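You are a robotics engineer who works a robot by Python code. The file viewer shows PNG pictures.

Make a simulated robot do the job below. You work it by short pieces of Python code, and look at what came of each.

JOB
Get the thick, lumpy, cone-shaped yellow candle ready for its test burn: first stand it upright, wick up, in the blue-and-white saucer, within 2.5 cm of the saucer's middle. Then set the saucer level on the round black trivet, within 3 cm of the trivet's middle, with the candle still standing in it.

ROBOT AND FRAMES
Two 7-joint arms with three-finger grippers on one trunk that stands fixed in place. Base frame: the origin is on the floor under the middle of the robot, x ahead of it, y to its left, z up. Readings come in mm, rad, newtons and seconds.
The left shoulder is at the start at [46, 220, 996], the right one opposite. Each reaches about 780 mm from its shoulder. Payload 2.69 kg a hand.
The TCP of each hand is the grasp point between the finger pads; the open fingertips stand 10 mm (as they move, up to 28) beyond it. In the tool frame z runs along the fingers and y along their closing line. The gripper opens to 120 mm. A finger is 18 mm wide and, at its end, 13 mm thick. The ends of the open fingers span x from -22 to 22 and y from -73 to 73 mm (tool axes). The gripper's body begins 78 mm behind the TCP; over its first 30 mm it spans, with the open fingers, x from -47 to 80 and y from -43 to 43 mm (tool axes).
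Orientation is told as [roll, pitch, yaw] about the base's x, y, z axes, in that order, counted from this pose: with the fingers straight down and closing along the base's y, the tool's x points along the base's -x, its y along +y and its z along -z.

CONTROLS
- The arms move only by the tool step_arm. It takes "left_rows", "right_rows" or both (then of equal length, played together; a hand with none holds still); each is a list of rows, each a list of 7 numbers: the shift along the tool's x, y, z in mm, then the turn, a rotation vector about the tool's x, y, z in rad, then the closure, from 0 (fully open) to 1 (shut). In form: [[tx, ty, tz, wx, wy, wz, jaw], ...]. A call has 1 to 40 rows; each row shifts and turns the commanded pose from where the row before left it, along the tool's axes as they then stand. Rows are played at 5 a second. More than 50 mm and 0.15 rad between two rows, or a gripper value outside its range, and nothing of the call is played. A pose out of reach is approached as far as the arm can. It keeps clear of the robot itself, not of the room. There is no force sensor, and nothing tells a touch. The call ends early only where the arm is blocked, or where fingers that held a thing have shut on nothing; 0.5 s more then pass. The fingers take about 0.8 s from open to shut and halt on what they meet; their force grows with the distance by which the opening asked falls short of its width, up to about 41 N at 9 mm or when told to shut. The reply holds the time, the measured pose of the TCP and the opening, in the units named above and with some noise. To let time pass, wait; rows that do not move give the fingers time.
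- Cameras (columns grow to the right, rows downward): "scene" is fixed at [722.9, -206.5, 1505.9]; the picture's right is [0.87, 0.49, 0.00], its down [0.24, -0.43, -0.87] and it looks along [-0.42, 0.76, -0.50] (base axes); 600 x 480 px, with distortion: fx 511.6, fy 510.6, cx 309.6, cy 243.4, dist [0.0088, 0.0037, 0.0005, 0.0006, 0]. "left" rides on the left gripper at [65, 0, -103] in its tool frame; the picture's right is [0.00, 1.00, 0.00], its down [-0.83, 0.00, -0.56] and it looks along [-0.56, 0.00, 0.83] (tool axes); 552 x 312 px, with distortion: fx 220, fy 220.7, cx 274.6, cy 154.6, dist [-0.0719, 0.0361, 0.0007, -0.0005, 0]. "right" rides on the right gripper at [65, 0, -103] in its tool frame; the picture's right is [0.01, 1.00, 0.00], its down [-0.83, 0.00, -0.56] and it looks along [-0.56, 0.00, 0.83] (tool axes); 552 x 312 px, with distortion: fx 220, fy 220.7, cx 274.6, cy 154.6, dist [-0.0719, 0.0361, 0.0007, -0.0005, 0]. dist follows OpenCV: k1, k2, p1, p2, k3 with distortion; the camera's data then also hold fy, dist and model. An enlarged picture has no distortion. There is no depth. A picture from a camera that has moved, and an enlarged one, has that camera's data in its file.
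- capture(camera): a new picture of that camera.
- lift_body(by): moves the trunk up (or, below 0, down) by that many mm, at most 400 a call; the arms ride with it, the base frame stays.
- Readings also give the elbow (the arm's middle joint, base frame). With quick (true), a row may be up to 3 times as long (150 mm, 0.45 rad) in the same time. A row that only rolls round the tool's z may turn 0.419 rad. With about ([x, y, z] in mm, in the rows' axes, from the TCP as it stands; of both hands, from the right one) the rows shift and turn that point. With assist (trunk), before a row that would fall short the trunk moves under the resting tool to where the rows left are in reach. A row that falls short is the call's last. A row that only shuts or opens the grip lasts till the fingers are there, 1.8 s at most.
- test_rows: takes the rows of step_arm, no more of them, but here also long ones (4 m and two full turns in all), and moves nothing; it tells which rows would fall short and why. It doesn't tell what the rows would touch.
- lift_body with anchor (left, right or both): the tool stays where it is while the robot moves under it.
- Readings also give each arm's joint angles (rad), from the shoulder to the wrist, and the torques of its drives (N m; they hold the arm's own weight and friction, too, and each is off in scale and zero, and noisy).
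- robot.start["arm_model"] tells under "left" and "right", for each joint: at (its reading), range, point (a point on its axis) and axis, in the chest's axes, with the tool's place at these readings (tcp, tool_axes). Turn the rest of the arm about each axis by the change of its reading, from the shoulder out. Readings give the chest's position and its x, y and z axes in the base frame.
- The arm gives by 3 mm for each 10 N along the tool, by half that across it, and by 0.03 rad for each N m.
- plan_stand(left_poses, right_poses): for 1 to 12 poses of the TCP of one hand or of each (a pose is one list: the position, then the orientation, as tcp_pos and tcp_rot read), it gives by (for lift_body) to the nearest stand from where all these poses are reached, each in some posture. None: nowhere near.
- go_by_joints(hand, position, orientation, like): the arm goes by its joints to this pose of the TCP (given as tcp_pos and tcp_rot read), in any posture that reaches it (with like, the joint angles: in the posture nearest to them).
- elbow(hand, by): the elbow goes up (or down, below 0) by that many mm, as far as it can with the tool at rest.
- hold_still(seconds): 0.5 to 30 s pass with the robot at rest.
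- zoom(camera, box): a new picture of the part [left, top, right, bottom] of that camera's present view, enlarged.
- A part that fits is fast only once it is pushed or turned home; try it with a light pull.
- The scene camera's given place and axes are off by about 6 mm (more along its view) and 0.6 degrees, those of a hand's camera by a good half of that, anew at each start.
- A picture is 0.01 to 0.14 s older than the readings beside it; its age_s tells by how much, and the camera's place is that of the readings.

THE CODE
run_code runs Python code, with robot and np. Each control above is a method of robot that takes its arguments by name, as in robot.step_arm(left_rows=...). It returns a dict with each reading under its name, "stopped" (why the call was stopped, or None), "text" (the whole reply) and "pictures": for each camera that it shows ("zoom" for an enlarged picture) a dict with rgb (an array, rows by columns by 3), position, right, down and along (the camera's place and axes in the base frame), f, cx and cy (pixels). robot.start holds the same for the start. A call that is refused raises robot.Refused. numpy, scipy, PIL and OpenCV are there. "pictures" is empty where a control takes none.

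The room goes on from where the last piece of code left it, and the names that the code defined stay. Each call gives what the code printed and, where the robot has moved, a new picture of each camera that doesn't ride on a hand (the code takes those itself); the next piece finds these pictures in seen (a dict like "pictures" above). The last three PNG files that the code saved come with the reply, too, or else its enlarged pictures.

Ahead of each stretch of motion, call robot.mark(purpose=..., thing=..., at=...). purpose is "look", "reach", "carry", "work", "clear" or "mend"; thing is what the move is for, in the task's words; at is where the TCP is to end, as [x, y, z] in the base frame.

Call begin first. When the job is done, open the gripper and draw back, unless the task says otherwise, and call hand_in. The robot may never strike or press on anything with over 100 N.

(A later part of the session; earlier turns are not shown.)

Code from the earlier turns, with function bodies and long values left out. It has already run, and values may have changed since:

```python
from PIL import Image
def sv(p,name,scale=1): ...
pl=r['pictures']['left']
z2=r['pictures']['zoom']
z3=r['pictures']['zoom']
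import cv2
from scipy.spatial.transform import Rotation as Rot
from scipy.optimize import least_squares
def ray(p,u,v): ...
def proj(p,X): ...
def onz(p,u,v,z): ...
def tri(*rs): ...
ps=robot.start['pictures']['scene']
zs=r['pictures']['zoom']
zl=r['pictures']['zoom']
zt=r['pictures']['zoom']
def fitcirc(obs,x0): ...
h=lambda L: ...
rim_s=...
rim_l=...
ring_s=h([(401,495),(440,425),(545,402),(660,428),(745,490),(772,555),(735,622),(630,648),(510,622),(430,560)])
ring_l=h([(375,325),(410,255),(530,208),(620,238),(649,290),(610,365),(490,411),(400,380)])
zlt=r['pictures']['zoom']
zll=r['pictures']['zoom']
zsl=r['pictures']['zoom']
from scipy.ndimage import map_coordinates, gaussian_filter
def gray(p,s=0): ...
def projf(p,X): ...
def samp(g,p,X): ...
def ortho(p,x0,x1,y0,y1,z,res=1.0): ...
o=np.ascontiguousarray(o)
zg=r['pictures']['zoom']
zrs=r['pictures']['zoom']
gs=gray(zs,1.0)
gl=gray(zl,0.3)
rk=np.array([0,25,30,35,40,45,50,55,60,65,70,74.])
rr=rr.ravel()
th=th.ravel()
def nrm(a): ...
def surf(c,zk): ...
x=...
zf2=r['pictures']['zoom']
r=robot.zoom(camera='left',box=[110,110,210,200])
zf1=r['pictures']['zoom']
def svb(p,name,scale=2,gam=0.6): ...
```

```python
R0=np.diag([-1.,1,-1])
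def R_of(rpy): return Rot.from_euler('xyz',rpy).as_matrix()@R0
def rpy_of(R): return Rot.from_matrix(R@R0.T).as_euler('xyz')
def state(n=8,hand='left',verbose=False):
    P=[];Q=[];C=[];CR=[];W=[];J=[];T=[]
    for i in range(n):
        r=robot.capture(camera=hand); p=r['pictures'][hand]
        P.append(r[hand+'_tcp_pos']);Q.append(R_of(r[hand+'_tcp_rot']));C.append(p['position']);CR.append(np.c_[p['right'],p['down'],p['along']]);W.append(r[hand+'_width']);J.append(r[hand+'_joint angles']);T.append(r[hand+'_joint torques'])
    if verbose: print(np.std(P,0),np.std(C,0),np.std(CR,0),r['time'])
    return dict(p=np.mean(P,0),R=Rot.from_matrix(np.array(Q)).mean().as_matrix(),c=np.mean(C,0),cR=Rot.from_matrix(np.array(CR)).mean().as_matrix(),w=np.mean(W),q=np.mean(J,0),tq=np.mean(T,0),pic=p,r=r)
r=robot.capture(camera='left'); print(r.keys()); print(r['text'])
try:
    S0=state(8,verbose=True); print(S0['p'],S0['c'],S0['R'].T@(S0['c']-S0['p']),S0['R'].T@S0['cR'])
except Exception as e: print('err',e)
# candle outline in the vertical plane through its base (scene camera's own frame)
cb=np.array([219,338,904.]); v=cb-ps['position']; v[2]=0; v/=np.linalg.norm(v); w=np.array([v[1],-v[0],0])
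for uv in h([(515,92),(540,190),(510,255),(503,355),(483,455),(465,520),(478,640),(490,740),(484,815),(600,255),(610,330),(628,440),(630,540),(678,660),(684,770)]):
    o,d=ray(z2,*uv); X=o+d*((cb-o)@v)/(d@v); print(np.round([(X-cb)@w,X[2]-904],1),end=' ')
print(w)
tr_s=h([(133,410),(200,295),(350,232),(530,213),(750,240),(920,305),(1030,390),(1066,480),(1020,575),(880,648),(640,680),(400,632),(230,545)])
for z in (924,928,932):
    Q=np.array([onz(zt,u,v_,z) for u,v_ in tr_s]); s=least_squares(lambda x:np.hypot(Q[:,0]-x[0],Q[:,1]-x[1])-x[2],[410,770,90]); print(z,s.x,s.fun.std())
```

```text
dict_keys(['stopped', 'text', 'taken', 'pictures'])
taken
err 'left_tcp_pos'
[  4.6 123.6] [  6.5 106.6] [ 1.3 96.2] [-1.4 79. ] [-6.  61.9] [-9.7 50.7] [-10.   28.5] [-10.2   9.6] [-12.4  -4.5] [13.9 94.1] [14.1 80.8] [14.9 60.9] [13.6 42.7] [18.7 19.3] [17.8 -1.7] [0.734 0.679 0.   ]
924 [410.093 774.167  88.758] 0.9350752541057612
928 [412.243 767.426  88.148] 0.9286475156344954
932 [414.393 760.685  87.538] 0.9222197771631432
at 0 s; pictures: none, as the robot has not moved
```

```python
def campose(n=8,hand='left',verbose=False):
    C=[];CR=[]
    for i in range(n):
        p=robot.capture(camera=hand)['pictures'][hand]
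        C.append(p['position']);CR.append(np.c_[p['right'],p['down'],p['along']])
    if verbose: print(np.std(C,0),np.std(CR,0))
    return np.mean(C,0),Rot.from_matrix(np.array(CR)).mean().as_matrix()
c0,cR0=campose(8,verbose=True); print(c0,cR0)
for p in (pl,zl,zlt,zll,zf1,zf2): print(p['position'],p['along'])
AM=robot.start['arm_model']['left']
def fk(q,rd=robot.start):
    cp=np.array(rd['chest position']); CA=np.array(rd['chest axes']).T
    R=np.eye(3);t=np.zeros(3);pts=[]
    for i in range(7):
        a=np.array(AM['axis'][i]);p=np.array(AM['point'][i])
        pts.append(cp+CA@(R@p+t))
        Ri=Rot.from_rotvec(a/np.linalg.norm(a)*(q[i]-AM['at'][i])).as_matrix()
        t=R@(p-Ri@p)+t;R=R@Ri
    return cp+CA@(R@np.array(AM['tcp'])+t),CA@R@np.array(AM['tool_axes']).T,np.array(pts)
print(fk(robot.start['left_joint angles']))
def Rside(yaw,pitch,up=1):
    y_,p_=np.radians([yaw,pitch])
    z=np.array([np.cos(y_)*np.cos(p_),np.sin(y_)*np.cos(p_),-np.sin(p_)])
    y=up*np.array([np.cos(y_)*np.sin(p_),np.sin(y_)*np.sin(p_),np.cos(p_)])
    return np.c_[np.cross(y,z),y,z]
def rows_of(p,R,poses):
    rows=[]
    for P,Q,j in poses:
        rows.append([*map(float,R.T@(np.array(P)-p)),*map(float,Rot.from_matrix(R.T@Q).as_rotvec()),float(j)]); p=np.array(P,float);R=Q
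    return rows
cp=np.array(robot.start['left_tcp_pos'],float); cR=R0.copy(); cj=0.
for up in (1,-1):
  for yaw in (10,30):
    u=np.array([np.cos(np.radians(yaw)),np.sin(np.radians(yaw)),0])
    plan=[([223,345,1075],R0,.5),([223,345,965],R0,.5),([223,345,1040],R0,.5),([608,522,1030],R_of([0,0,.4]),.5),([608,522,970],R_of([0,0,.4]),.5),([608,522,1085],R_of([0,0,.4]),.5),
      (np.array([608,522,1000])-u*130,Rside(yaw,25,up),.8),(np.array([608,522,935])-u*115,Rside(yaw,16,up),.8),(np.array([608,522,930])-u*88,Rside(yaw,16,up),.8),(np.array([608,522,970])-u*88,Rside(yaw,10,up),.8),([362,703,970],Rside(55,10,up),.8),([362,703,950],Rside(55,10,up),.8)]
    t=robot.test_rows(left_rows=rows_of(cp,cR,plan)); print(up,yaw,t['text'])
```

```text
[0. 0. 0.] [[0. 0. 0.]
 [0. 0. 0.]
 [0. 0. 0.]]
[ 299.5  406.1 1248.8] [[ 0.003  0.831  0.556]
 [ 1.    -0.002 -0.001]
 [ 0.     0.556 -0.831]]
[ 299.5  406.1 1248.8] [ 0.556 -0.001 -0.831]
[ 299.5  406.1 1248.8] [ 0.556 -0.001 -0.831]
[ 299.5  406.1 1248.8] [ 0.556 -0.001 -0.831]
[ 299.5  406.1 1248.8] [ 0.556 -0.001 -0.831]
[ 299.5  406.1 1248.8] [ 0.556 -0.001 -0.831]
[ 299.5  406.1 1248.8] [ 0.556 -0.001 -0.831]
(array([ 364.524,  406.675, 1145.274]), array([[-1.   , -0.001,  0.   ],
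       [-0.001,  1.   ,  0.001],
       [-0.   ,  0.001, -1.   ]]), array([[  46.158,  154.708,  996.076],
       [  46.132,  220.708,  996.076],
       [  94.863,  213.194, 1068.18 ],
       [ 215.662,  222.859, 1234.484],
       [ 269.396,  269.778, 1290.295],
       [ 364.373,  406.503, 1365.669],
       [ 364.385,  406.521, 1310.636]]))
1 10 left hand would fall short: row 1, 2, 3, 4, 5, 6, 7, 12 (row 1: the arm would meet the robot's body; short by 110.0 mm and 0.0 rad; another posture of the arm reaches the last pose; with assist the robot looks for a place from which the rows are in reach)
1 30 left hand would fall short: row 1, 2, 3, 4, 5, 6, 7, 8, 9, 10, 11, 12 (row 1: the arm would meet the robot's body; short by 110.0 mm and 0.0 rad; another posture of the arm reaches the last pose; with assist the robot looks for a place from which the rows are in reach)
-1 10 left hand would fall short: row 1, 2, 3, 4, 5, 6, 7, 11, 12 (row 1: the arm would meet the robot's body; short by 110.0 mm and 0.0 rad; another posture of the arm reaches the last pose; with assist the robot looks for a place from which the rows are in reach)
-1 30 left hand would fall short: row 1, 2, 3, 4, 5, 6, 7, 8, 9, 10, 11, 12 (row 1: the arm would meet the robot's body; short by 110.0 mm and 0.0 rad; another posture of the arm reaches the last pose; with assist the robot looks for a place from which the rows are in reach)
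at 0 s; pictures: scene
```

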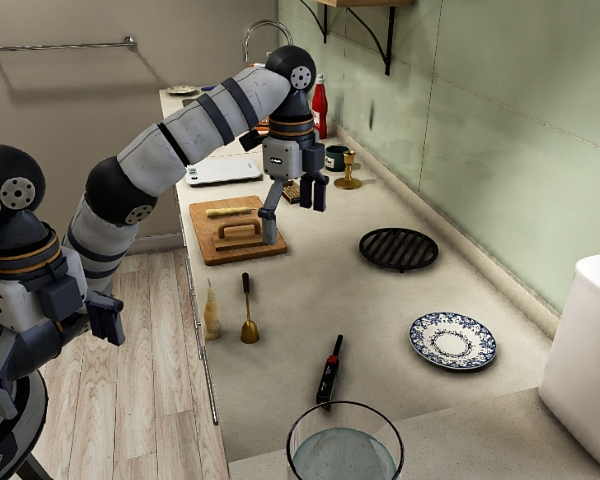

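```python
for yaw in (-120,-90,-60,-45,-30,30,60,90,120,135):
    Rg=R_of([0,0,np.radians(yaw)])
    plan=[([300,380,1110],R_of([0,0,np.radians(yaw*.7)]),.5),([223,345,1070],Rg,.5),([223,345,965],Rg,.5),([223,345,1020],Rg,.5),([608,522,1020],Rg,.5),([608,522,970],Rg,.5),([608,522,1075],Rg,.5)]
    t=robot.test_rows(left_rows=rows_of(cp,cR,plan)); print(yaw,t['text'])
print(t.keys())
```

```text
-120 left hand would fall short: row 2, 3, 4, 5, 6, 7 (row 2: the arm would meet the robot's body; short by 70.0 mm and 0.471 rad; no clear posture reaches the last pose from here; with assist the robot looks for a place from which the rows are in reach)
-90 left hand would fall short: row 1, 2, 3, 4, 5, 6, 7 (row 1: the arm would meet the robot's body; short by 17.0 mm and 0.262 rad; no clear posture reaches the last pose from here; with assist the robot looks for a place from which the rows are in reach)
-60 left hand would fall short: row 2, 3, 4, 5, 6, 7 (row 2: the arm would meet the other arm; short by 68.0 mm and 0.227 rad; no clear posture reaches the last pose from here; with assist the robot looks for a place from which the rows are in reach)
-45 left hand would fall short: row 1, 2, 3, 4, 5, 6, 7 (row 1: the arm would meet the robot's body; short by 18.0 mm and 0.122 rad; no clear posture reaches the last pose from here; with assist the robot looks for a place from which the rows are in reach)
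-30 left hand would fall short: row 1, 2, 3, 4, 5, 6, 7 (row 1: the arm would meet the robot's body; short by 16.0 mm and 0.07 rad; no clear posture reaches the last pose from here; with assist the robot looks for a place from which the rows are in reach)
30 left hand would fall short: row 2, 3, 4, 5, 6, 7 (row 2: the arm would meet the other arm; short by 69.0 mm and 0.105 rad; no clear posture reaches the last pose from here; with assist the robot looks for a place from which the rows are in reach)
60 left hand would fall short: row 2, 3, 4, 5, 6, 7 (row 2: the arm would meet the other arm; short by 68.0 mm and 0.227 rad; no clear posture reaches the last pose from here; with assist the robot looks for a place from which the rows are in reach)
90 left hand would fall short: row 2, 3, 4, 5, 6, 7 (row 2: the arm would meet the other arm; short by 69.0 mm and 0.349 rad; no clear posture reaches the last pose from here; with assist the robot looks for a place from which the rows are in reach)
120 left hand would fall short: row 2, 3, 4, 5, 6, 7 (row 2: the arm would meet the other arm; short by 74.0 mm and 0.506 rad; no clear posture reaches the last pose from here; with assist the robot looks for a place from which the rows are in reach)
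135 left hand would fall short: row 2, 3, 4, 5, 6, 7 (row 2: the arm would meet the other arm; short by 68.0 mm and 0.506 rad; no clear posture reaches the last pose from here; with assist the robot looks for a place from which the rows are in reach)
dict_keys(['stopped', 'text', 'left hand would fall short', 'pictures'])
at 0 s; pictures: scene
```

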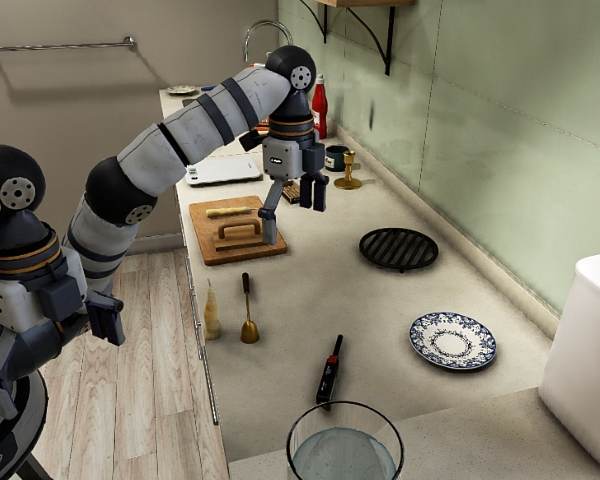

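```python
rng=np.array(AM['range'])
AX=np.array(AM['axis']);AX/=np.linalg.norm(AX,axis=1)[:,None];PT=np.array(AM['point']);AT=np.array(AM['at'])
KS=[np.array([[0,-a[2],a[1]],[a[2],0,-a[0]],[-a[1],a[0],0]]) for a in AX]
TA=Rot.from_matrix(np.array(AM['tool_axes']).T).as_matrix()
RD=robot.start
def fk(q,rd=None,jac=False):
    rd=rd or RD
    R=np.array(rd['chest axes']).T;t=np.array(rd['chest position'],float);pts=[];axs=[]
    for i in range(7):
        pts.append(R@PT[i]+t);axs.append(R@AX[i]);d=q[i]-AT[i]
        Ri=np.eye(3)+np.sin(d)*KS[i]+(1-np.cos(d))*KS[i]@KS[i]
        t=R@(PT[i]-Ri@PT[i])+t;R=R@Ri
    P=R@np.array(AM['tcp'])+t;pts=np.array(pts);axs=np.array(axs)
    if jac: return P,R@TA,pts,np.r_[np.cross(axs,P-pts).T/300,axs.T]
    return P,R@TA,pts
def ik(P,R,q0,it=60):
    q=np.array(q0,float)
    for k in range(it):
        p,r,pts,J=fk(q,jac=True)
        e=np.r_[(np.array(P)-p)/300,Rot.from_matrix(R@r.T).as_rotvec()]
        if np.linalg.norm(e)<1e-3: return q,pts
        dq=J.T@np.linalg.solve(J@J.T+1e-3*np.eye(6),e)
        bad=((q<=rng[:,0])&(dq<0))|((q>=rng[:,1])&(dq>0))
        if bad.any():
            J[:,bad]=0;dq=J.T@np.linalg.solve(J@J.T+1e-3*np.eye(6),e)
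        dq*=min(1,0.4/np.abs(dq).max());q=np.clip(q+dq,rng[:,0],rng[:,1])
    return None,None
def enum(P,R,n=120,show=8):
    rs=np.random.RandomState(0);S=[]
    for i in range(n):
        q,pts=ik(P,R,rs.uniform(rng[:,0],rng[:,1]))
        if q is not None and q[5]<0: S.append((q,pts))
    S.sort(key=lambda s:s[1][3][1]-s[1][3][0])
    if S:
        for i in np.unique(np.linspace(0,len(S)-1,show).astype(int)): print('  ',np.round(S[i][0],2),S[i][1][3].round())
    return S
print('start');enum(cp,R0)
print('hover');enum([223,345,1070],R0)
print('grasp');enum([223,345,965],R0)
print('place');enum([608,522,970],R0)
for up in(1,-1):
    print('pinch',up);enum([525,492,930],Rside(20,16,up))
    print('trivet',up);enum([362,703,950],Rside(50,10,up))
print(robot.plan_stand(left_poses=[[223,345,1070,0,0,0],[223,345,965,0,0,0],[608,522,970,0,0,0]])['text'])
```

```text
start
code10:26: RuntimeWarning: divide by zero encountered in scalar divide
  dq*=min(1,0.4/np.abs(dq).max());q=np.clip(q+dq,rng[:,0],rng[:,1])
   [ 2.94 -0.1  -1.37  0.98  0.7  -2.01 -0.99] [ 219.  219. 1232.]
   [ 2.94 -0.1  -1.37  0.98  0.69 -2.01 -0.99] [ 219.  219. 1232.]
   [ 2.94 -0.1  -1.37  0.98  0.69 -2.01 -0.99] [ 219.  219. 1232.]
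   [ 2.95 -0.1  -1.35  0.98  0.68 -2.   -0.98] [ 217.  220. 1233.]
   [ 2.96 -0.1  -1.34  0.98  0.67 -2.   -0.97] [ 216.  220. 1234.]
   [ 2.96 -0.1  -1.33  0.98  0.67 -1.99 -0.97] [ 215.  220. 1235.]
   [ 2.97 -0.09 -1.32  0.98  0.66 -1.99 -0.97] [ 214.  221. 1235.]
   [ 2.97 -0.09 -1.32  0.98  0.65 -1.99 -0.96] [ 214.  221. 1236.]
hover
grasp
place
pinch 1
   [ 2.55 -0.17 -0.99  2.03  2.73 -1.13  2.57] [ 300.  196. 1140.]
   [ 2.86  0.12 -0.68  2.03  2.73 -0.94  2.09] [ 246.  272. 1203.]
   [ 2.9   0.17 -0.64  2.03  2.73 -0.92  2.02] [ 237.  286. 1208.]
   [ 0.96  1.59  2.57  2.03 -2.79 -0.83 -0.22] [ 72. 512. 999.]
   [-0.17  1.56 -2.57  2.03 -2.78 -0.84 -0.26] [ 72. 512. 992.]
   [-0.4   1.56 -2.35  2.03 -2.78 -0.84 -0.25] [ 72. 512. 994.]
   [ 2.96  1.59  0.58  2.03 -2.78 -0.84 -0.25] [ 72. 512. 992.]
   [ 2.96  1.59  0.58  2.03 -2.78 -0.84 -0.26] [ 72. 512. 992.]
trivet 1
   [ 2.61  0.27 -1.18  1.95  2.86 -1.06  2.46] [ 274.  324. 1147.]
   [ 2.83  0.37 -1.08  1.95  2.86 -0.99  2.18] [ 230.  350. 1183.]
   [ 0.25  0.83 -2.22  1.95 -2.86 -1.06 -1.13] [ 34. 450. 815.]
   [ 0.25  0.83 -2.22  1.95 -2.86 -1.06 -1.13] [ 34. 450. 815.]
   [ 0.1   0.9  -2.2   1.95 -2.86 -1.03 -0.98] [ 12. 463. 836.]
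   [ 2.88  2.11  1.06  1.95 -2.86 -0.95 -0.68] [-23. 484. 888.]
   [ 2.87  2.1   1.06  1.95 -2.86 -0.95 -0.67] [-23. 484. 889.]
   [ 2.87  2.1   1.06  1.95 -2.86 -0.95 -0.67] [-23. 484. 889.]
pinch -1
   [ 2.19 -0.32 -1.35  2.03  2.81 -1.28 -0.16] [ 327.  155. 1048.]
   [ 2.31 -0.29 -1.23  2.03  2.78 -1.24 -0.28] [ 321.  164. 1078.]
   [ 2.79  0.03 -0.75  2.03  2.72 -0.99 -0.92] [ 262.  250. 1192.]
   [ 2.96  0.24 -0.59  2.03  2.75 -0.88 -1.24] [ 222.  306. 1213.]
   [ 1.68  1.58  1.86  2.03 -2.79 -0.83  2.91] [ 72. 512. 996.]
   [ 2.55  1.58  0.98  2.03 -2.78 -0.84  2.9 ] [ 72. 512. 994.]
   [-0.86  1.56 -1.89  2.03 -2.78 -0.84  2.9 ] [ 72. 512. 995.]
   [ 1.4   1.58  2.13  2.03 -2.79 -0.83  2.91] [ 72. 512. 997.]
trivet -1
   [ 2.6   0.27 -1.18  1.95  2.86 -1.06 -0.68] [ 275.  324. 1146.]
   [ 2.61  0.27 -1.18  1.95  2.86 -1.06 -0.68] [ 274.  324. 1147.]
   [ 0.25  0.83 -2.22  1.95 -2.86 -1.06  2.02] [ 33. 451. 816.]
   [ 0.25  0.83 -2.22  1.95 -2.86 -1.06  2.02] [ 33. 451. 816.]
   [ 0.25  0.83 -2.22  1.95 -2.86 -1.06  2.02] [ 33. 451. 816.]
   [ 0.21  0.85 -2.22  1.95 -2.86 -1.05  2.06] [ 28. 454. 820.]
   [ 2.88  2.11  1.05  1.95 -2.86 -0.95  2.46] [-23. 484. 888.]
   [ 2.88  2.11  1.06  1.95 -2.86 -0.95  2.47] [-23. 484. 888.]
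by: None
at 0 s; pictures: scene
```

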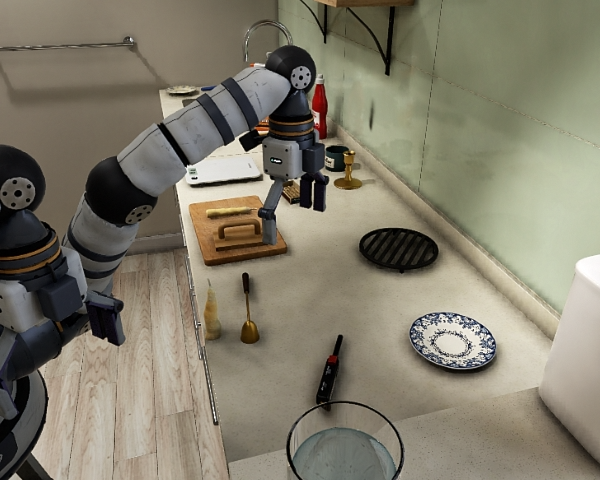

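```python
import warnings,time; warnings.filterwarnings('ignore')
t0=time.time()
def sols(P,R,n=25):
    rs=np.random.RandomState(1);S=[]
    for i in range(n):
        q0=rs.uniform(rng[:,0],rng[:,1]); q0[0]=rs.uniform(0,2.9)
        q,pts=ik(P,R,q0,40)
        if q is not None: S.append((q,pts))
    return S
for pitch in (20,35,50):
    for yaw in range(-180,180,30):
        S=[s for s in sols([223,345,965],Rside(yaw,pitch)) if s[1][3][2]>930 or s[1][3][0]+s[1][3][1]<450]
        S.sort(key=lambda s:s[1][3][1]-s[1][3][0])
        if S: print(pitch,yaw,len(S),*[f"{np.round(s[0][:6],2)} {s[1][3].round()}" for s in (S[0],S[-1])])
for pitch in (35,45,55,60):
    S=sols([608,522,970],Rside(28,pitch));S.sort(key=lambda s:s[1][3][1]-s[1][3][0])
    print('place',pitch,len(S),*[f"{np.round(s[0][:6],2)} {s[1][3].round()}" for s in S[:1]+S[-1:]])
print(time.time()-t0)
```

```text
20 -180 5 [ 2.63 -0.33 -0.86  1.73 -0.02 -1.85] [ 283.  147. 1151.] [ 2.97  0.31 -0.14  1.73  2.77  2.01] [ 222.  315. 1210.]
20 -90 5 [ 0.45  2.45  2.23  1.87 -2.84  1.71] [  55.  423. 1207.] [ 2.07  1.96  1.67  1.87 -0.31 -1.71] [-38. 501. 992.]
20 -60 14 [ 2.96  0.31 -1.43  2.16  0.85 -2.01] [ 199.  336. 1217.] [-1.13  0.8  -1.41  2.16 -0.33 -1.31] [-136.  450.  995.]
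20 -30 11 [ 2.93  0.27 -1.7   2.5  -2.09  2.  ] [ 202.  325. 1221.] [-1.08  0.43 -1.36  2.5  -0.5  -0.91] [-207.  367.  981.]
20 150 2 [ 2.96 -0.35 -0.36  1.96  2.79  1.6 ] [ 224.  130. 1210.] [ 2.97 -0.32 -0.33  1.96 -0.37 -1.61] [ 223.  137. 1213.]
35 -180 1 [ 2.77 -0.36 -0.89  1.81  0.08 -1.72] [ 256.  138. 1182.] [ 2.77 -0.36 -0.89  1.81  0.08 -1.72] [ 256.  138. 1182.]
35 -150 5 [ 2.48 -0.24 -1.31  1.72 -2.79  2.01] [ 304.  178. 1129.] [ 2.66 -0.18 -1.11  1.72 -2.86  1.95] [ 282.  195. 1167.]
35 -120 7 [ 2.77  0.04 -1.15  1.77  0.44 -2.01] [ 259.  257. 1194.] [ 2.97  0.15 -0.96  1.77 -2.79  1.92] [ 217.  286. 1224.]
35 -90 9 [ 2.83  0.12 -1.33  1.93 -2.49  2.01] [ 240.  282. 1206.] [ 1.67  1.99  2.1   1.93 -0.4  -1.67] [ -41.  497. 1039.]
35 -60 11 [ 2.83  0.11 -1.56  2.18 -2.27  2.01] [ 236.  282. 1210.] [-1.15  0.88 -1.2   2.18 -0.52 -1.38] [-120.  461. 1005.]
35 -30 13 [ 2.79  0.06 -1.81  2.48 -2.1   2.01] [ 242.  266. 1209.] [ 2.04  2.56  2.02  2.48 -0.69 -1.07] [-184.  401.  996.]
35 120 3 [ 0.02  2.52 -2.56  2.28  2.21  1.99] [ 163.  377. 1214.] [ 0.    2.51 -2.55  2.28 -0.93 -2.  ] [ 165.  380. 1211.]
50 -180 1 [ 2.96 -0.37 -0.87  1.92  0.15 -1.58] [ 217.  135. 1218.] [ 2.96 -0.37 -0.87  1.92  0.15 -1.58] [ 217.  135. 1218.]
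50 -150 4 [ 2.33 -0.34 -1.67  1.85  0.55 -2.  ] [ 313.  151. 1094.] [ 2.63 -0.32 -1.33  1.85  0.44 -1.85] [ 278.  156. 1162.]
50 -120 7 [ 2.57 -0.17 -1.5   1.88  0.6  -2.01] [ 291.  198. 1155.] [ 2.95 -0.07 -1.13  1.88 -2.7   1.79] [ 222.  225. 1230.]
50 -90 16 [ 2.67 -0.08 -1.55  2.01 -2.41  2.01] [ 273.  225. 1180.] [ 1.34  2.09  2.44  2.01 -0.47 -1.61] [ -44.  483. 1091.]
50 -60 10 [ 2.68 -0.07 -1.71  2.21 -2.26  2.  ] [ 267.  229. 1187.] [-1.15  1.01 -1.02  2.21 -0.69 -1.53] [ -88.  480. 1010.]
50 -30 9 [ 2.63 -0.11 -1.93  2.45 -2.12  2.01] [ 274.  214. 1179.] [ 2.24  2.22  2.14  2.45 -0.91 -1.48] [-109.  467.  971.]
50 120 4 [ 0.18  2.35 -2.56  2.29  2.21  1.95] [ 119.  418. 1199.] [ 0.12  2.29 -2.49  2.29 -0.94 -2.  ] [ 126.  428. 1187.]
place 35 18 [ 2.18 -0.18 -1.64  1.38 -1.04  1.02] [ 332.  197. 1056.] [-0.61  2.03 -2.01  1.38 -2.06 -0.98] [ 182.  470. 1065.]
place 45 20 [ 2.19 -0.08 -1.73  1.17 -1.22  1.17] [ 332.  226. 1059.] [-0.59  2.14 -2.04  1.17 -1.78 -1.07] [ 204.  452. 1082.]
place 55 21 [ 2.21  0.08 -1.82  0.85 -1.32  1.34] [ 326.  271. 1066.] [-0.61  2.3  -2.07  0.85 -1.52 -1.19] [ 235.  421. 1095.]
place 60 20 [ 2.24  0.2  -1.85  0.59 -1.36  1.41] [ 315.  305. 1074.] [-0.67  2.42 -2.08  0.59 -1.39 -1.28] [ 260.  394. 1095.]
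11.456437826156616
at 0 s; pictures: none, as the robot has not moved
```

```python
def Rgr(yaw,pitch,cam=1):
    S=Rside(yaw,pitch,1); z=S[:,2]; x=cam*S[:,1]
    return np.c_[x,np.cross(z,x),z]
def U(yaw): return np.array([np.cos(np.radians(yaw)),np.sin(np.radians(yaw)),0])
Z=np.array([0,0,1.])
def chain(gy,gp,cam,py,up,sy,ty):
    Rg=Rgr(gy,gp,cam);G=np.array([224,346,956.]);Rp=Rgr(py,gp,cam);S=np.array([608,522,0.]);T=np.array([415,772,0.])
    return [(G-Rg[:,2]*90,Rg,.5),(G,Rg,.5),(G+Z*70,Rg,.5),(S+Z*1010,Rp,.5),(S+Z*961,Rp,.5),(S+Z*961-Rp[:,2]*90,Rp,.5),
      (S+Z*945-U(sy)*130,Rside(sy,18,up),.8),(S+Z*930-U(sy)*88,Rside(sy,16,up),.8),(S+Z*970-U(sy)*88,Rside(sy,8,up),.8),(T+Z*970-U(ty)*88,Rside(ty,8,up),.8),(T+Z*950-U(ty)*88,Rside(ty,8,up),.8),(T+Z*955-U(ty)*130,Rside(ty,10,up),.8)]
for a in [(-90,45,1,15,-1,15,35),(-70,45,1,15,-1,15,35),(-70,45,1,15,1,15,35),(-55,45,1,15,-1,15,45),(-70,45,-1,15,-1,15,35),(-70,50,1,15,-1,10,30)]:
    plan=chain(*a)
    t=robot.test_rows(left_rows=rows_of(cp,cR,plan)); print(a,t['text'])
    q=np.array(robot.start['left_joint angles'])
    for P,R,j in plan:
        q2,pts=ik(P,R,q,150)
        if q2 is None: print('   none'); continue
        q=q2; print('   ',q.round(2),pts[3].round(),pts[5].round())
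```

```text
(-90, 45, 1, 15, -1, 15, 35) left hand would fall short: row 1, 3, 4 (row 1: joint 1, 6 at its end (1 is at the shoulder); short by 171.0 mm and 1.571 rad; another posture of the arm reaches the last pose; with assist the robot looks for a place from which the rows are in reach)
   none
    [ 2.82  0.01 -1.38  1.99  0.69 -1.91 -0.16] [ 245.  250. 1208.] [ 224.  502. 1112.]
   none
    [ 2.41  0.04 -1.5   1.02  1.75 -1.19  2.25] [ 310.  261. 1115.] [ 458.  482. 1166.]
    [ 2.35  0.   -1.44  1.14  1.82 -1.12  2.13] [ 319.  250. 1097.] [ 457.  482. 1117.]
    [ 2.51 -0.11 -1.52  1.4   1.75 -1.27  2.03] [ 300.  216. 1141.] [ 396.  465. 1181.]
    [ 2.11 -0.27 -1.52  2.15  2.73 -1.58 -0.09] [ 332.  169. 1032.] [ 280.  434. 1013.]
    [ 2.07 -0.25 -1.47  1.99  2.83 -1.45 -0.08] [ 334.  176. 1018.] [318. 444. 991.]
    [ 2.26 -0.23 -1.33  2.02  2.86 -1.44 -0.25] [ 327.  181. 1068.] [ 312.  443. 1001.]
    [ 2.25  0.42 -1.48  1.8   2.81 -1.54 -0.25] [ 292.  366. 1061.] [ 164.  596. 1001.]
    [ 2.22  0.44 -1.43  1.79  2.84 -1.54 -0.28] [ 292.  369. 1052.] [164. 596. 981.]
    [ 2.24  0.42 -1.49  1.95  2.78 -1.68 -0.29] [ 292.  366. 1058.] [131. 573. 993.]
(-70, 45, 1, 15, -1, 15, 35) left hand would fall short: row 1, 3 (row 1: joint 1, 6 at its end (1 is at the shoulder); short by 183.0 mm and 1.833 rad; another posture of the arm reaches the last pose; with assist the robot looks for a place from which the rows are in reach)
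   none
    [ 2.84  0.01 -1.5   2.13  0.81 -1.89 -0.  ] [ 237.  252. 1215.] [ 171.  492. 1112.]
   none
    [ 2.39  0.04 -1.54  1.03  1.78 -1.21  2.25] [ 312.  260. 1111.] [ 457.  482. 1166.]
    [ 2.33  0.   -1.48  1.14  1.86 -1.15  2.14] [ 321.  250. 1092.] [ 457.  482. 1117.]
    [ 2.48 -0.12 -1.55  1.4   1.78 -1.3   2.04] [ 303.  215. 1135.] [ 396.  465. 1181.]
    [ 2.07 -0.27 -1.56  2.15  2.75 -1.6  -0.05] [ 333.  169. 1020.] [ 280.  434. 1013.]
    [ 2.03 -0.25 -1.51  1.99  2.85 -1.46 -0.04] [ 335.  175. 1008.] [318. 444. 991.]
    [ 2.26 -0.23 -1.33  2.02  2.86 -1.44 -0.25] [ 327.  181. 1068.] [ 312.  443. 1001.]
    [ 2.25  0.42 -1.48  1.8   2.81 -1.54 -0.25] [ 292.  366. 1061.] [ 164.  596. 1001.]
    [ 2.22  0.44 -1.43  1.79  2.84 -1.54 -0.28] [ 292.  369. 1052.] [164. 596. 981.]
    [ 2.24  0.42 -1.49  1.95  2.78 -1.68 -0.29] [ 292.  366. 1058.] [131. 573. 993.]
(-70, 45, 1, 15, 1, 15, 35) left hand would fall short: row 1, 3 (row 1: joint 1, 6 at its end (1 is at the shoulder); short by 183.0 mm and 1.833 rad; another posture of the arm reaches the last pose; with assist the robot looks for a place from which the rows are in reach)
   none
    [ 2.84  0.01 -1.5   2.13  0.81 -1.89 -0.  ] [ 237.  252. 1215.] [ 171.  492. 1112.]
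   none
    [ 2.39  0.04 -1.54  1.03  1.78 -1.21  2.25] [ 312.  260. 1111.] [ 457.  482. 1166.]
    [ 2.33  0.   -1.48  1.14  1.86 -1.15  2.14] [ 321.  250. 1092.] [ 457.  482. 1117.]
    [ 2.48 -0.12 -1.55  1.4   1.78 -1.3   2.04] [ 303.  215. 1135.] [ 396.  465. 1181.]
    [ 2.64 -0.12 -1.07  2.15  2.52 -1.29  2.55] [ 285.  210. 1164.] [ 280.  434. 1013.]
    [ 2.56 -0.08 -1.01  1.99  2.63 -1.22  2.55] [ 300.  221. 1142.] [318. 444. 991.]
    [ 2.6  -0.09 -1.01  2.02  2.72 -1.3   2.51] [ 293.  220. 1152.] [ 312.  443. 1001.]
    [ 2.61  0.47 -1.35  1.8   2.58 -1.38  2.58] [ 249.  378. 1136.] [ 164.  596. 1001.]
    [ 2.58  0.5  -1.3   1.79  2.61 -1.4   2.53] [ 250.  385. 1126.] [164. 596. 981.]
    [ 2.62  0.47 -1.39  1.95  2.54 -1.5   2.53] [ 247.  378. 1139.] [131. 573. 993.]
(-55, 45, 1, 15, -1, 15, 45) left hand would fall short: row 1, 3 (row 1: joint 1, 6 at its end (1 is at the shoulder); short by 197.0 mm and 2.077 rad; another posture of the arm reaches the last pose; with assist the robot looks for a place from which the rows are in reach)
   none
    [ 2.85 -0.01 -1.6   2.26  0.9  -1.87  0.11] [ 235.  246. 1218.] [ 135.  474. 1112.]
   none
    [ 2.38  0.04 -1.56  1.03  1.8  -1.22  2.26] [ 313.  260. 1108.] [ 457.  482. 1166.]
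    [ 2.31  0.   -1.5   1.14  1.88 -1.16  2.15] [ 322.  249. 1089.] [ 457.  482. 1117.]
    [ 2.47 -0.12 -1.58  1.4   1.8  -1.32  2.04] [ 305.  215. 1132.] [ 396.  465. 1181.]
    [ 2.04 -0.27 -1.58  2.15  2.76 -1.61 -0.02] [ 334.  169. 1014.] [ 280.  434. 1013.]
    [ 2.01 -0.26 -1.53  1.99  2.86 -1.47 -0.01] [ 335.  175. 1001.] [318. 444. 991.]
    [ 2.26 -0.23 -1.33  2.02  2.86 -1.44 -0.25] [ 327.  181. 1068.] [ 312.  443. 1001.]
    [ 2.3   0.25 -1.42  1.92  2.86 -1.3  -0.28] [ 309.  321. 1077.] [ 198.  555. 1001.]
    [ 2.39  0.3  -1.31  1.92  2.86 -1.28 -0.45] [ 297.  332. 1096.] [198. 555. 981.]
    [ 2.43  0.25 -1.37  2.09  2.79 -1.38 -0.46] [ 297.  319. 1110.] [170. 527. 993.]
(-70, 45, -1, 15, -1, 15, 35) left hand would fall short: row 1, 2, 3 (row 1: joint 1, 6 at its end (1 is at the shoulder); short by 53.0 mm and 0.384 rad; another posture of the arm reaches the last pose; with assist the robot looks for a place from which the rows are in reach)
   none
   none
   none
    [ 2.63  0.1  -1.1   1.03  1.34 -0.95 -0.89] [ 284.  275. 1158.] [ 457.  482. 1166.]
    [ 2.59  0.09 -1.02  1.14  1.42 -0.85 -1.03] [ 291.  271. 1148.] [ 457.  482. 1117.]
    [ 2.81 -0.03 -1.09  1.4   1.36 -0.94 -1.1 ] [ 253.  237. 1202.] [ 396.  465. 1180.]
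    [ 2.96  0.12 -0.81  2.15  2.47 -1.03 -0.97] [ 222.  275. 1224.] [ 280.  434. 1013.]
    [ 2.85  0.16 -0.74  1.99  2.56 -1.01 -0.97] [ 247.  286. 1198.] [318. 444. 991.]
    [ 2.89  0.15 -0.75  2.02  2.63 -1.12 -1.02] [ 238.  285. 1207.] [ 312.  443. 1001.]
    [ 2.95  0.56 -1.25  1.8   2.42 -1.19 -0.84] [ 186.  398. 1183.] [ 164.  596. 1001.]
    [ 2.92  0.6  -1.21  1.79  2.45 -1.21 -0.88] [ 187.  407. 1172.] [164. 596. 981.]
    [ 2.97  0.54 -1.32  1.95  2.38 -1.29 -0.88] [ 183.  393. 1189.] [131. 573. 993.]
(-70, 50, 1, 15, -1, 10, 30) left hand would fall short: row 1 (row 1: joint 1, 6 at its end (1 is at the shoulder); short by 174.0 mm and 1.763 rad; another posture of the arm reaches the last pose; with assist the robot looks for a place from which the rows are in reach)
   none
    [ 2.77 -0.06 -1.56  2.15  0.83 -1.9  -0.03] [ 252.  232. 1204.] [ 176.  479. 1125.]
    [ 2.97 -0.12 -1.58  2.    0.73 -2.01  0.18] [ 208.  215. 1240.] [ 176.  479. 1195.]
    [ 2.38  0.11 -1.59  0.86  1.73 -1.29  2.38] [ 310.  280. 1107.] [ 471.  485. 1179.]
    [ 2.31  0.05 -1.54  1.    1.79 -1.22  2.27] [ 321.  265. 1087.] [ 471.  485. 1130.]
    [ 2.46 -0.06 -1.61  1.23  1.71 -1.38  2.17] [ 306.  233. 1131.] [ 415.  470. 1199.]
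    [ 2.08 -0.17 -1.55  2.08  2.73 -1.71 -0.1 ] [ 337.  200. 1025.] [ 274.  463. 1013.]
    [ 2.05 -0.16 -1.49  1.93  2.82 -1.57 -0.09] [ 338.  202. 1013.] [313. 470. 991.]
    [ 2.19 -0.15 -1.4   1.96  2.86 -1.57 -0.2 ] [ 333.  204. 1050.] [ 306.  469. 1001.]
    [ 2.19  0.51 -1.51  1.71  2.83 -1.64 -0.19] [ 282.  387. 1044.] [ 150.  619. 1001.]
    [ 2.16  0.52 -1.46  1.7   2.86 -1.64 -0.23] [ 282.  389. 1034.] [150. 619. 981.]
    [ 2.17  0.52 -1.52  1.84  2.8  -1.79 -0.23] [ 281.  390. 1039.] [114. 598. 993.]
at 0 s; pictures: scene
```

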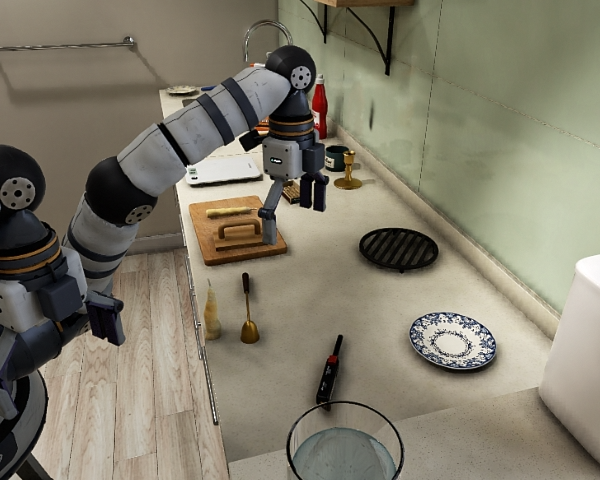

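```python
robot.mark(purpose='reach',thing='thick cone-shaped yellow candle',at=[224,346,956])
r=robot.lift_body(by=70,anchor='left'); print(r['text']); RD=r
print(fk(r['left_joint angles'])[0])
```

```text
time: 1.9
left_tcp_pos: [366.4, 406.0, 1143.9]
left_tcp_rot: [-0.002, 0.0, 0.001]
left_width: 120.1
left_joint angles: [2.588, -0.136, -1.204, 1.155, 0.696, -1.763, -0.939]
left_joint torques: [12.37, -3.51, -5.05, -4.67, -0.14, -0.06, -0.03]
left_elbow: [198.0, 207.5, 1293.1]
right_tcp_pos: [278.8, 40.1, 1175.3]
right_tcp_rot: [0.001, 0.001, 0.003]
right_width: 119.9
right_joint angles: [2.93, -0.099, 0.97, 1.173, -0.229, -1.682, 0.925]
right_joint torques: [6.18, 6.07, 1.07, -3.65, -0.05, -0.02, 0.05]
right_elbow: [117.3, -167.7, 1339.1]
trunk travel left (down, up): [-435.0, 3.0]
chest position: [-16.6, -0.5, 1076.2]
chest axes: [[0.9908, 0.0, -0.1355], [0.0, 1.0, 0.0], [0.1355, 0.0, 0.9908]]
[ 364.816  405.066 1144.201]
at 2 s; pictures: scene
```

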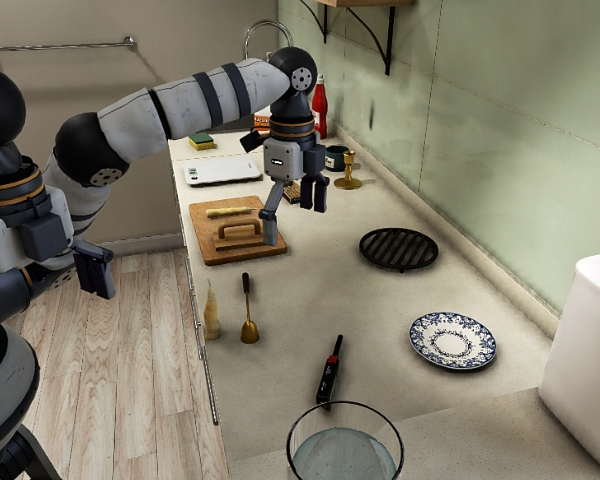

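```python
cp=np.array(RD['left_tcp_pos'],float); cR=R_of(RD['left_tcp_rot'])
for a in [(-70,40,1,20,-1,15,40),(-55,40,1,20,1,15,45),(-70,45,1,20,1,15,45),(-60,35,1,20,-1,15,45),(-70,40,-1,20,-1,15,45)]:
    plan=chain(*a)
    t=robot.test_rows(left_rows=rows_of(cp,cR,plan)); print(a,t['text'])
    q=np.array(RD['left_joint angles'])
    for P,R,j in plan:
        q2,pts=ik(P,R,q,150)
        if q2 is None: print('   none'); continue
        q=q2; print('   ',q.round(2),pts[3].round(),pts[5].round())
```

```text
(-70, 40, 1, 20, -1, 15, 40) every row is in reach
    [ 2.46  0.28 -1.45  1.84  0.91 -1.99  0.01] [ 204.  327. 1257.] [ 143.  569. 1156.]
    [ 2.36  0.13 -1.27  2.1   1.06 -1.83 -0.05] [ 234.  286. 1241.] [ 166.  505. 1098.]
    [ 2.48  0.04 -1.4   2.04  0.96 -1.97  0.07] [ 213.  260. 1273.] [ 166.  505. 1168.]
    [ 2.01  0.02 -1.32  1.04  1.83 -0.88  2.23] [ 282.  252. 1155.] [ 449.  464. 1152.]
    [ 1.95  0.01 -1.26  1.08  1.93 -0.81  2.12] [ 288.  250. 1134.] [ 449.  464. 1103.]
    [ 2.14 -0.17 -1.29  1.5   1.94 -0.95  1.93] [ 271.  197. 1189.] [ 385.  441. 1161.]
    [ 1.88 -0.22 -1.19  1.98  2.86 -1.36 -0.34] [ 291.  183. 1112.] [ 280.  434. 1013.]
    [ 1.99 -0.08 -0.98  1.79  2.86 -1.19 -0.55] [ 288.  220. 1139.] [318. 444. 991.]
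    [ 2.22  0.08 -0.76  1.83  2.86 -1.22 -0.88] [ 265.  262. 1197.] [ 312.  443. 1001.]
    [ 2.23  0.5  -1.04  1.75  2.83 -1.22 -0.8 ] [ 222.  380. 1183.] [ 180.  575. 1001.]
    [ 2.18  0.53 -0.99  1.72  2.86 -1.24 -0.83] [ 223.  387. 1170.] [180. 575. 981.]
    [ 2.24  0.48 -1.05  1.92  2.81 -1.34 -0.83] [ 222.  376. 1188.] [149. 549. 993.]
(-55, 40, 1, 20, 1, 15, 45) every row is in reach
    [ 2.51  0.26 -1.56  2.04  0.97 -1.94  0.06] [ 195.  321. 1270.] [  88.  541. 1156.]
    [ 2.39  0.13 -1.33  2.25  1.18 -1.8   0.02] [ 228.  284. 1249.] [ 127.  484. 1098.]
    [ 2.51  0.01 -1.48  2.19  1.06 -1.93  0.18] [ 208.  252. 1280.] [ 127.  484. 1168.]
    [ 2.01  0.01 -1.33  1.04  1.84 -0.88  2.23] [ 283.  251. 1153.] [ 449.  464. 1152.]
    [ 1.94  0.01 -1.27  1.08  1.94 -0.82  2.12] [ 288.  249. 1133.] [ 449.  464. 1103.]
    [ 2.13 -0.17 -1.3   1.5   1.94 -0.96  1.94] [ 272.  197. 1187.] [ 385.  441. 1161.]
    [ 2.28  0.05 -0.79  1.98  2.71 -1.18  2.3 ] [ 257.  255. 1214.] [ 280.  434. 1013.]
    [ 2.18  0.09 -0.75  1.78  2.77 -1.1   2.3 ] [ 269.  265. 1187.] [318. 444. 991.]
    [ 2.22  0.09 -0.75  1.82  2.85 -1.22  2.26] [ 264.  264. 1197.] [ 312.  443. 1001.]
    [ 2.55  0.64 -0.86  1.79  2.86 -1.05  1.9 ] [ 164.  410. 1226.] [ 198.  556. 1001.]
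    [ 2.56  0.73 -0.79  1.77  2.86 -1.06  1.8 ] [ 152.  428. 1215.] [198. 556. 981.]
    [ 2.65  0.66 -0.89  1.97  2.84 -1.14  1.8 ] [ 144.  416. 1238.] [170. 527. 993.]
(-70, 45, 1, 20, 1, 15, 45) every row is in reach
    [ 2.45  0.19 -1.49  1.88  0.91 -1.96  0.02] [ 211.  304. 1262.] [ 149.  552. 1176.]
    [ 2.35  0.06 -1.31  2.13  1.07 -1.81 -0.04] [ 239.  265. 1240.] [ 171.  492. 1112.]
    [ 2.46 -0.02 -1.44  2.06  0.96 -1.95  0.08] [ 218.  242. 1271.] [ 171.  492. 1182.]
    [ 1.97  0.07 -1.42  0.89  1.76 -0.98  2.4 ] [ 283.  267. 1146.] [ 462.  469. 1166.]
    [ 1.91  0.05 -1.36  0.96  1.84 -0.91  2.31] [ 288.  262. 1125.] [ 462.  469. 1117.]
    [ 2.09 -0.14 -1.4   1.36  1.82 -1.05  2.12] [ 276.  208. 1178.] [ 402.  447. 1181.]
    [ 2.23  0.01 -0.84  1.98  2.72 -1.21  2.37] [ 265.  242. 1203.] [ 280.  434. 1013.]
    [ 2.14  0.05 -0.8   1.78  2.79 -1.13  2.37] [ 275.  254. 1177.] [318. 444. 991.]
    [ 2.2   0.07 -0.77  1.82  2.86 -1.22  2.29] [ 267.  259. 1194.] [ 312.  443. 1001.]
    [ 2.55  0.64 -0.86  1.79  2.86 -1.05  1.9 ] [ 165.  410. 1226.] [ 198.  556. 1001.]
    [ 2.56  0.73 -0.79  1.77  2.86 -1.06  1.8 ] [ 152.  428. 1215.] [198. 556. 981.]
    [ 2.65  0.66 -0.89  1.97  2.84 -1.14  1.8 ] [ 144.  416. 1238.] [170. 527. 993.]
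(-60, 35, 1, 20, -1, 15, 45) every row is in reach
    [ 2.49  0.35 -1.49  1.94  0.95 -1.99  0.02] [ 192.  346. 1258.] [  97.  566. 1134.]
    [ 2.39  0.21 -1.28  2.17  1.13 -1.84 -0.02] [ 225.  306. 1244.] [ 134.  502. 1082.]
    [ 2.51  0.09 -1.43  2.13  1.03 -1.98  0.12] [ 206.  274. 1278.] [ 134.  502. 1152.]
    [ 2.05 -0.01 -1.23  1.15  1.95 -0.78  2.04] [ 281.  242. 1163.] [ 438.  460. 1136.]
    [ 1.98 -0.01 -1.17  1.18  2.08 -0.74  1.91] [ 287.  243. 1141.] [ 438.  460. 1087.]
    [ 2.17 -0.19 -1.21  1.61  2.1  -0.9   1.73] [ 267.  191. 1196.] [ 369.  435. 1139.]
    [ 1.88 -0.22 -1.19  1.98  2.86 -1.36 -0.34] [ 291.  183. 1112.] [ 280.  434. 1013.]
    [ 1.98 -0.08 -0.98  1.79  2.86 -1.19 -0.55] [ 288.  220. 1138.] [318. 444. 991.]
    [ 2.22  0.08 -0.76  1.83  2.86 -1.22 -0.88] [ 265.  263. 1197.] [ 312.  443. 1001.]
    [ 2.55  0.64 -0.86  1.79  2.86 -1.05 -1.24] [ 164.  410. 1226.] [ 198.  555. 1001.]
    [ 2.56  0.73 -0.79  1.77  2.86 -1.06 -1.35] [ 152.  429. 1215.] [199. 555. 981.]
    [ 2.66  0.66 -0.88  1.97  2.84 -1.14 -1.35] [ 144.  416. 1239.] [170. 527. 993.]
(-70, 40, -1, 20, -1, 15, 45) every row is in reach
    [ 2.95  0.4  -1.2   1.84  0.63 -1.63 -2.75] [  95.  357. 1315.] [ 143.  569. 1155.]
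    [ 2.88  0.36 -1.03  2.1   0.76 -1.36 -2.83] [ 118.  346. 1311.] [ 166.  505. 1098.]
    [ 2.97  0.2  -1.1   2.04  0.73 -1.56 -2.71] [ 101.  304. 1336.] [ 166.  505. 1168.]
    [ 2.21  0.11 -0.93  1.04  1.46 -0.64 -0.94] [ 263.  273. 1197.] [ 449.  464. 1152.]
    [ 2.16  0.13 -0.84  1.08  1.56 -0.55 -1.1 ] [ 269.  279. 1181.] [ 449.  464. 1103.]
    [ 2.46  0.01 -0.84  1.5   1.62 -0.57 -1.32] [ 229.  243. 1259.] [ 385.  441. 1160.]
    [ 2.57  0.43 -0.51  1.98  2.66 -0.95 -1.36] [ 190.  354. 1255.] [ 280.  434. 1013.]
    [ 2.43  0.46 -0.42  1.79  2.7  -0.91 -1.35] [ 212.  359. 1224.] [318. 444. 991.]
    [ 2.48  0.46 -0.43  1.82  2.72 -1.04 -1.39] [ 203.  360. 1234.] [ 312.  443. 1001.]
    [ 2.66  0.72 -0.82  1.79  2.84 -1.01 -1.39] [ 137.  427. 1230.] [ 199.  555. 1001.]
    [ 2.61  0.76 -0.78  1.77  2.85 -1.05 -1.41] [ 141.  435. 1216.] [199. 555. 981.]
    [ 2.7   0.69 -0.88  1.97  2.83 -1.12 -1.4 ] [ 132.  423. 1240.] [170. 527. 993.]
at 2 s; pictures: scene
```

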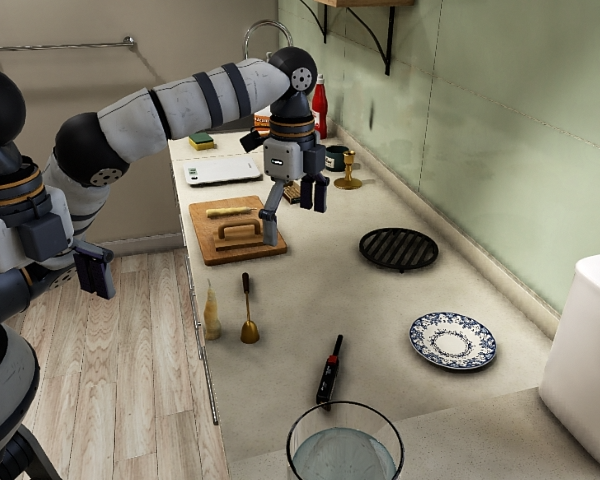

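```python
from scipy.interpolate import PchipInterpolator
from scipy.spatial.transform import Slerp
def path(wps,v=28,w=0.12,nmin=3,smooth=0.06,ramp=3):
    P=np.array([cp]+[np.array(a[0],float) for a in wps]);Rs=Rot.from_matrix(np.array([cR]+[a[1] for a in wps]));J=np.array([cj]+[a[2] for a in wps])
    d=np.array([max(np.linalg.norm(P[i+1]-P[i])/(wps[i][3] if len(wps[i])>3 else v),(Rs[i].inv()*Rs[i+1]).magnitude()/w,0.3) for i in range(len(wps))])
    t=np.r_[0,np.cumsum(d)];n=max(nmin,int(np.ceil(t[-1]+ramp)))
    k=np.arange(n)+.5;sp=np.minimum(1,np.minimum(k,n-k)/ramp);s=np.clip(np.cumsum(sp)/sp.sum()*t[-1],0,t[-1])
    return list(zip(PchipInterpolator(t,P)(s),Slerp(t,Rs)(s).as_matrix(),np.interp(s,t,J)))
LOG=[]
def play(poses,test=True):
    global cp,cR,cj,RD
    rows=rows_of(cp,cR,poses)
    if test:
        t=robot.test_rows(left_rows=rows)
        if 'every row' not in t['text']: print('NOT PLAYED',t['text']); return None
    r=robot.step_arm(left_rows=rows); RD={**RD,**r}
    cp,cR,cj=np.array(poses[-1][0],float),poses[-1][1],poses[-1][2]
    LOG.append((cp.copy(),cR.copy(),cj,r))
    print('rows',len(rows),'stopped',r['stopped'],'t',r['time'],'pos',r['left_tcp_pos'],'err',np.array(r['left_tcp_pos'])-cp,'rot err',Rot.from_matrix(R_of(r['left_tcp_rot'])@cR.T).as_rotvec(),'w',r['left_width'])
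    print('q',r['left_joint angles'],'tq',r['left_joint torques'],'elbow',r['left_elbow'],'chest',r['chest position'])
    return r
def cap(c='left'): return robot.capture(camera=c)['pictures'][c]
def zoom(c,box): return robot.zoom(camera=c,box=[int(round(b)) for b in box])['pictures']['zoom']
Rg=Rgr(-60,40);G=np.array([224,346,956.]);pre=G-Rg[:,2]*90
Rm=Slerp([0,1],Rot.from_matrix(np.array([cR,Rg])))(0.6).as_matrix()
robot.mark(purpose='reach',thing='thick cone-shaped yellow candle',at=G.tolist())
r=play(path([([250,440,1085],Rm,.3),(pre,Rg,.45)]))
p1=cap();r1=r;sv(p1,'a.png',2)
print(proj(p1,[[224,346,904],[228,350,1028]]))
```

```text
rows 22 stopped None t 6.7 pos [186.4, 407.2, 1014.4] err [-3.128  1.493  0.549] rot err [ 0.001  0.001 -0.003] w 66.0
q [2.653, 0.278, -1.461, 1.972, 0.876, -1.831, 0.143] tq [5.95, -7.16, -3.47, -4.13, 0.0, -1.32, 0.07] elbow [165.7, 325.5, 1291.9] chest [-16.3, -0.5, 1075.8]
[[272.704 117.859]
 [261.241  30.277]]
at 7 s; pictures: scene, a.png
```

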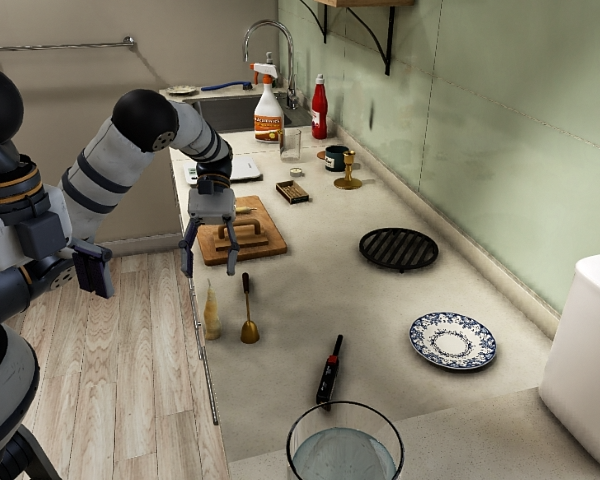

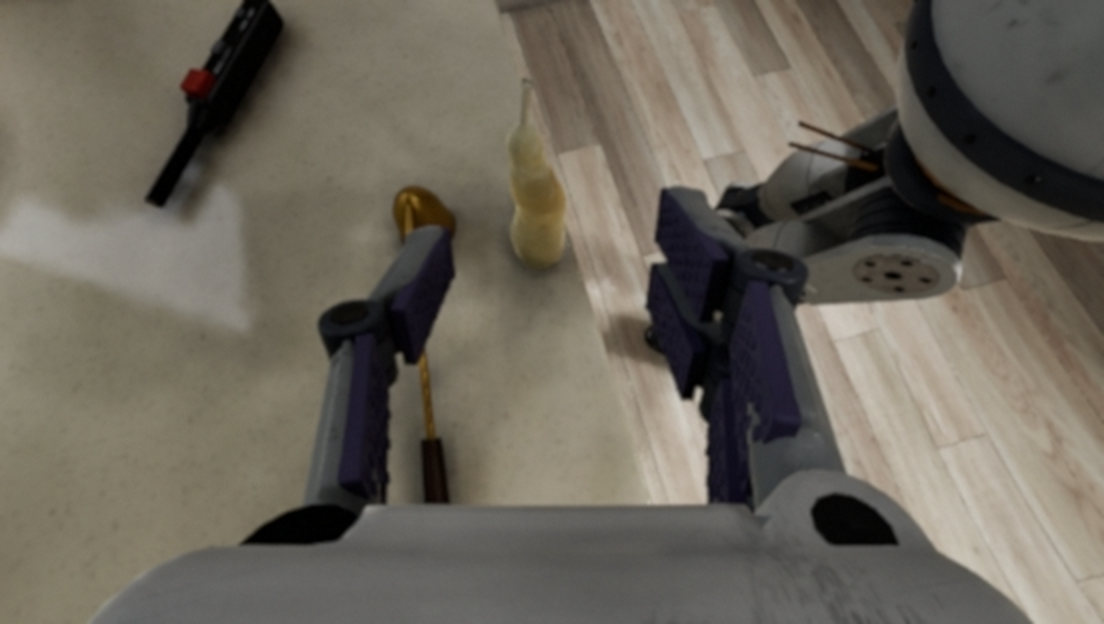

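```python
z1c=zoom('left',[215,30,325,145]);sv(z1c,'a.png',2)
z1l=zoom('left',[55,0,165,110]);sv(z1l,'b.png',2)
z1s=zoom('scene',[160,200,260,290]);svb(z1s,'c.png',2,0.7)
z1f=zoom('left',[150,80,410,230])
z1t=[zoom('left',b) for b in ([0,160,150,260],[220,135,310,250],[130,0,250,90],[110,80,200,160])]
```

```text
at 7 s; pictures: a.png, b.png, c.png
```

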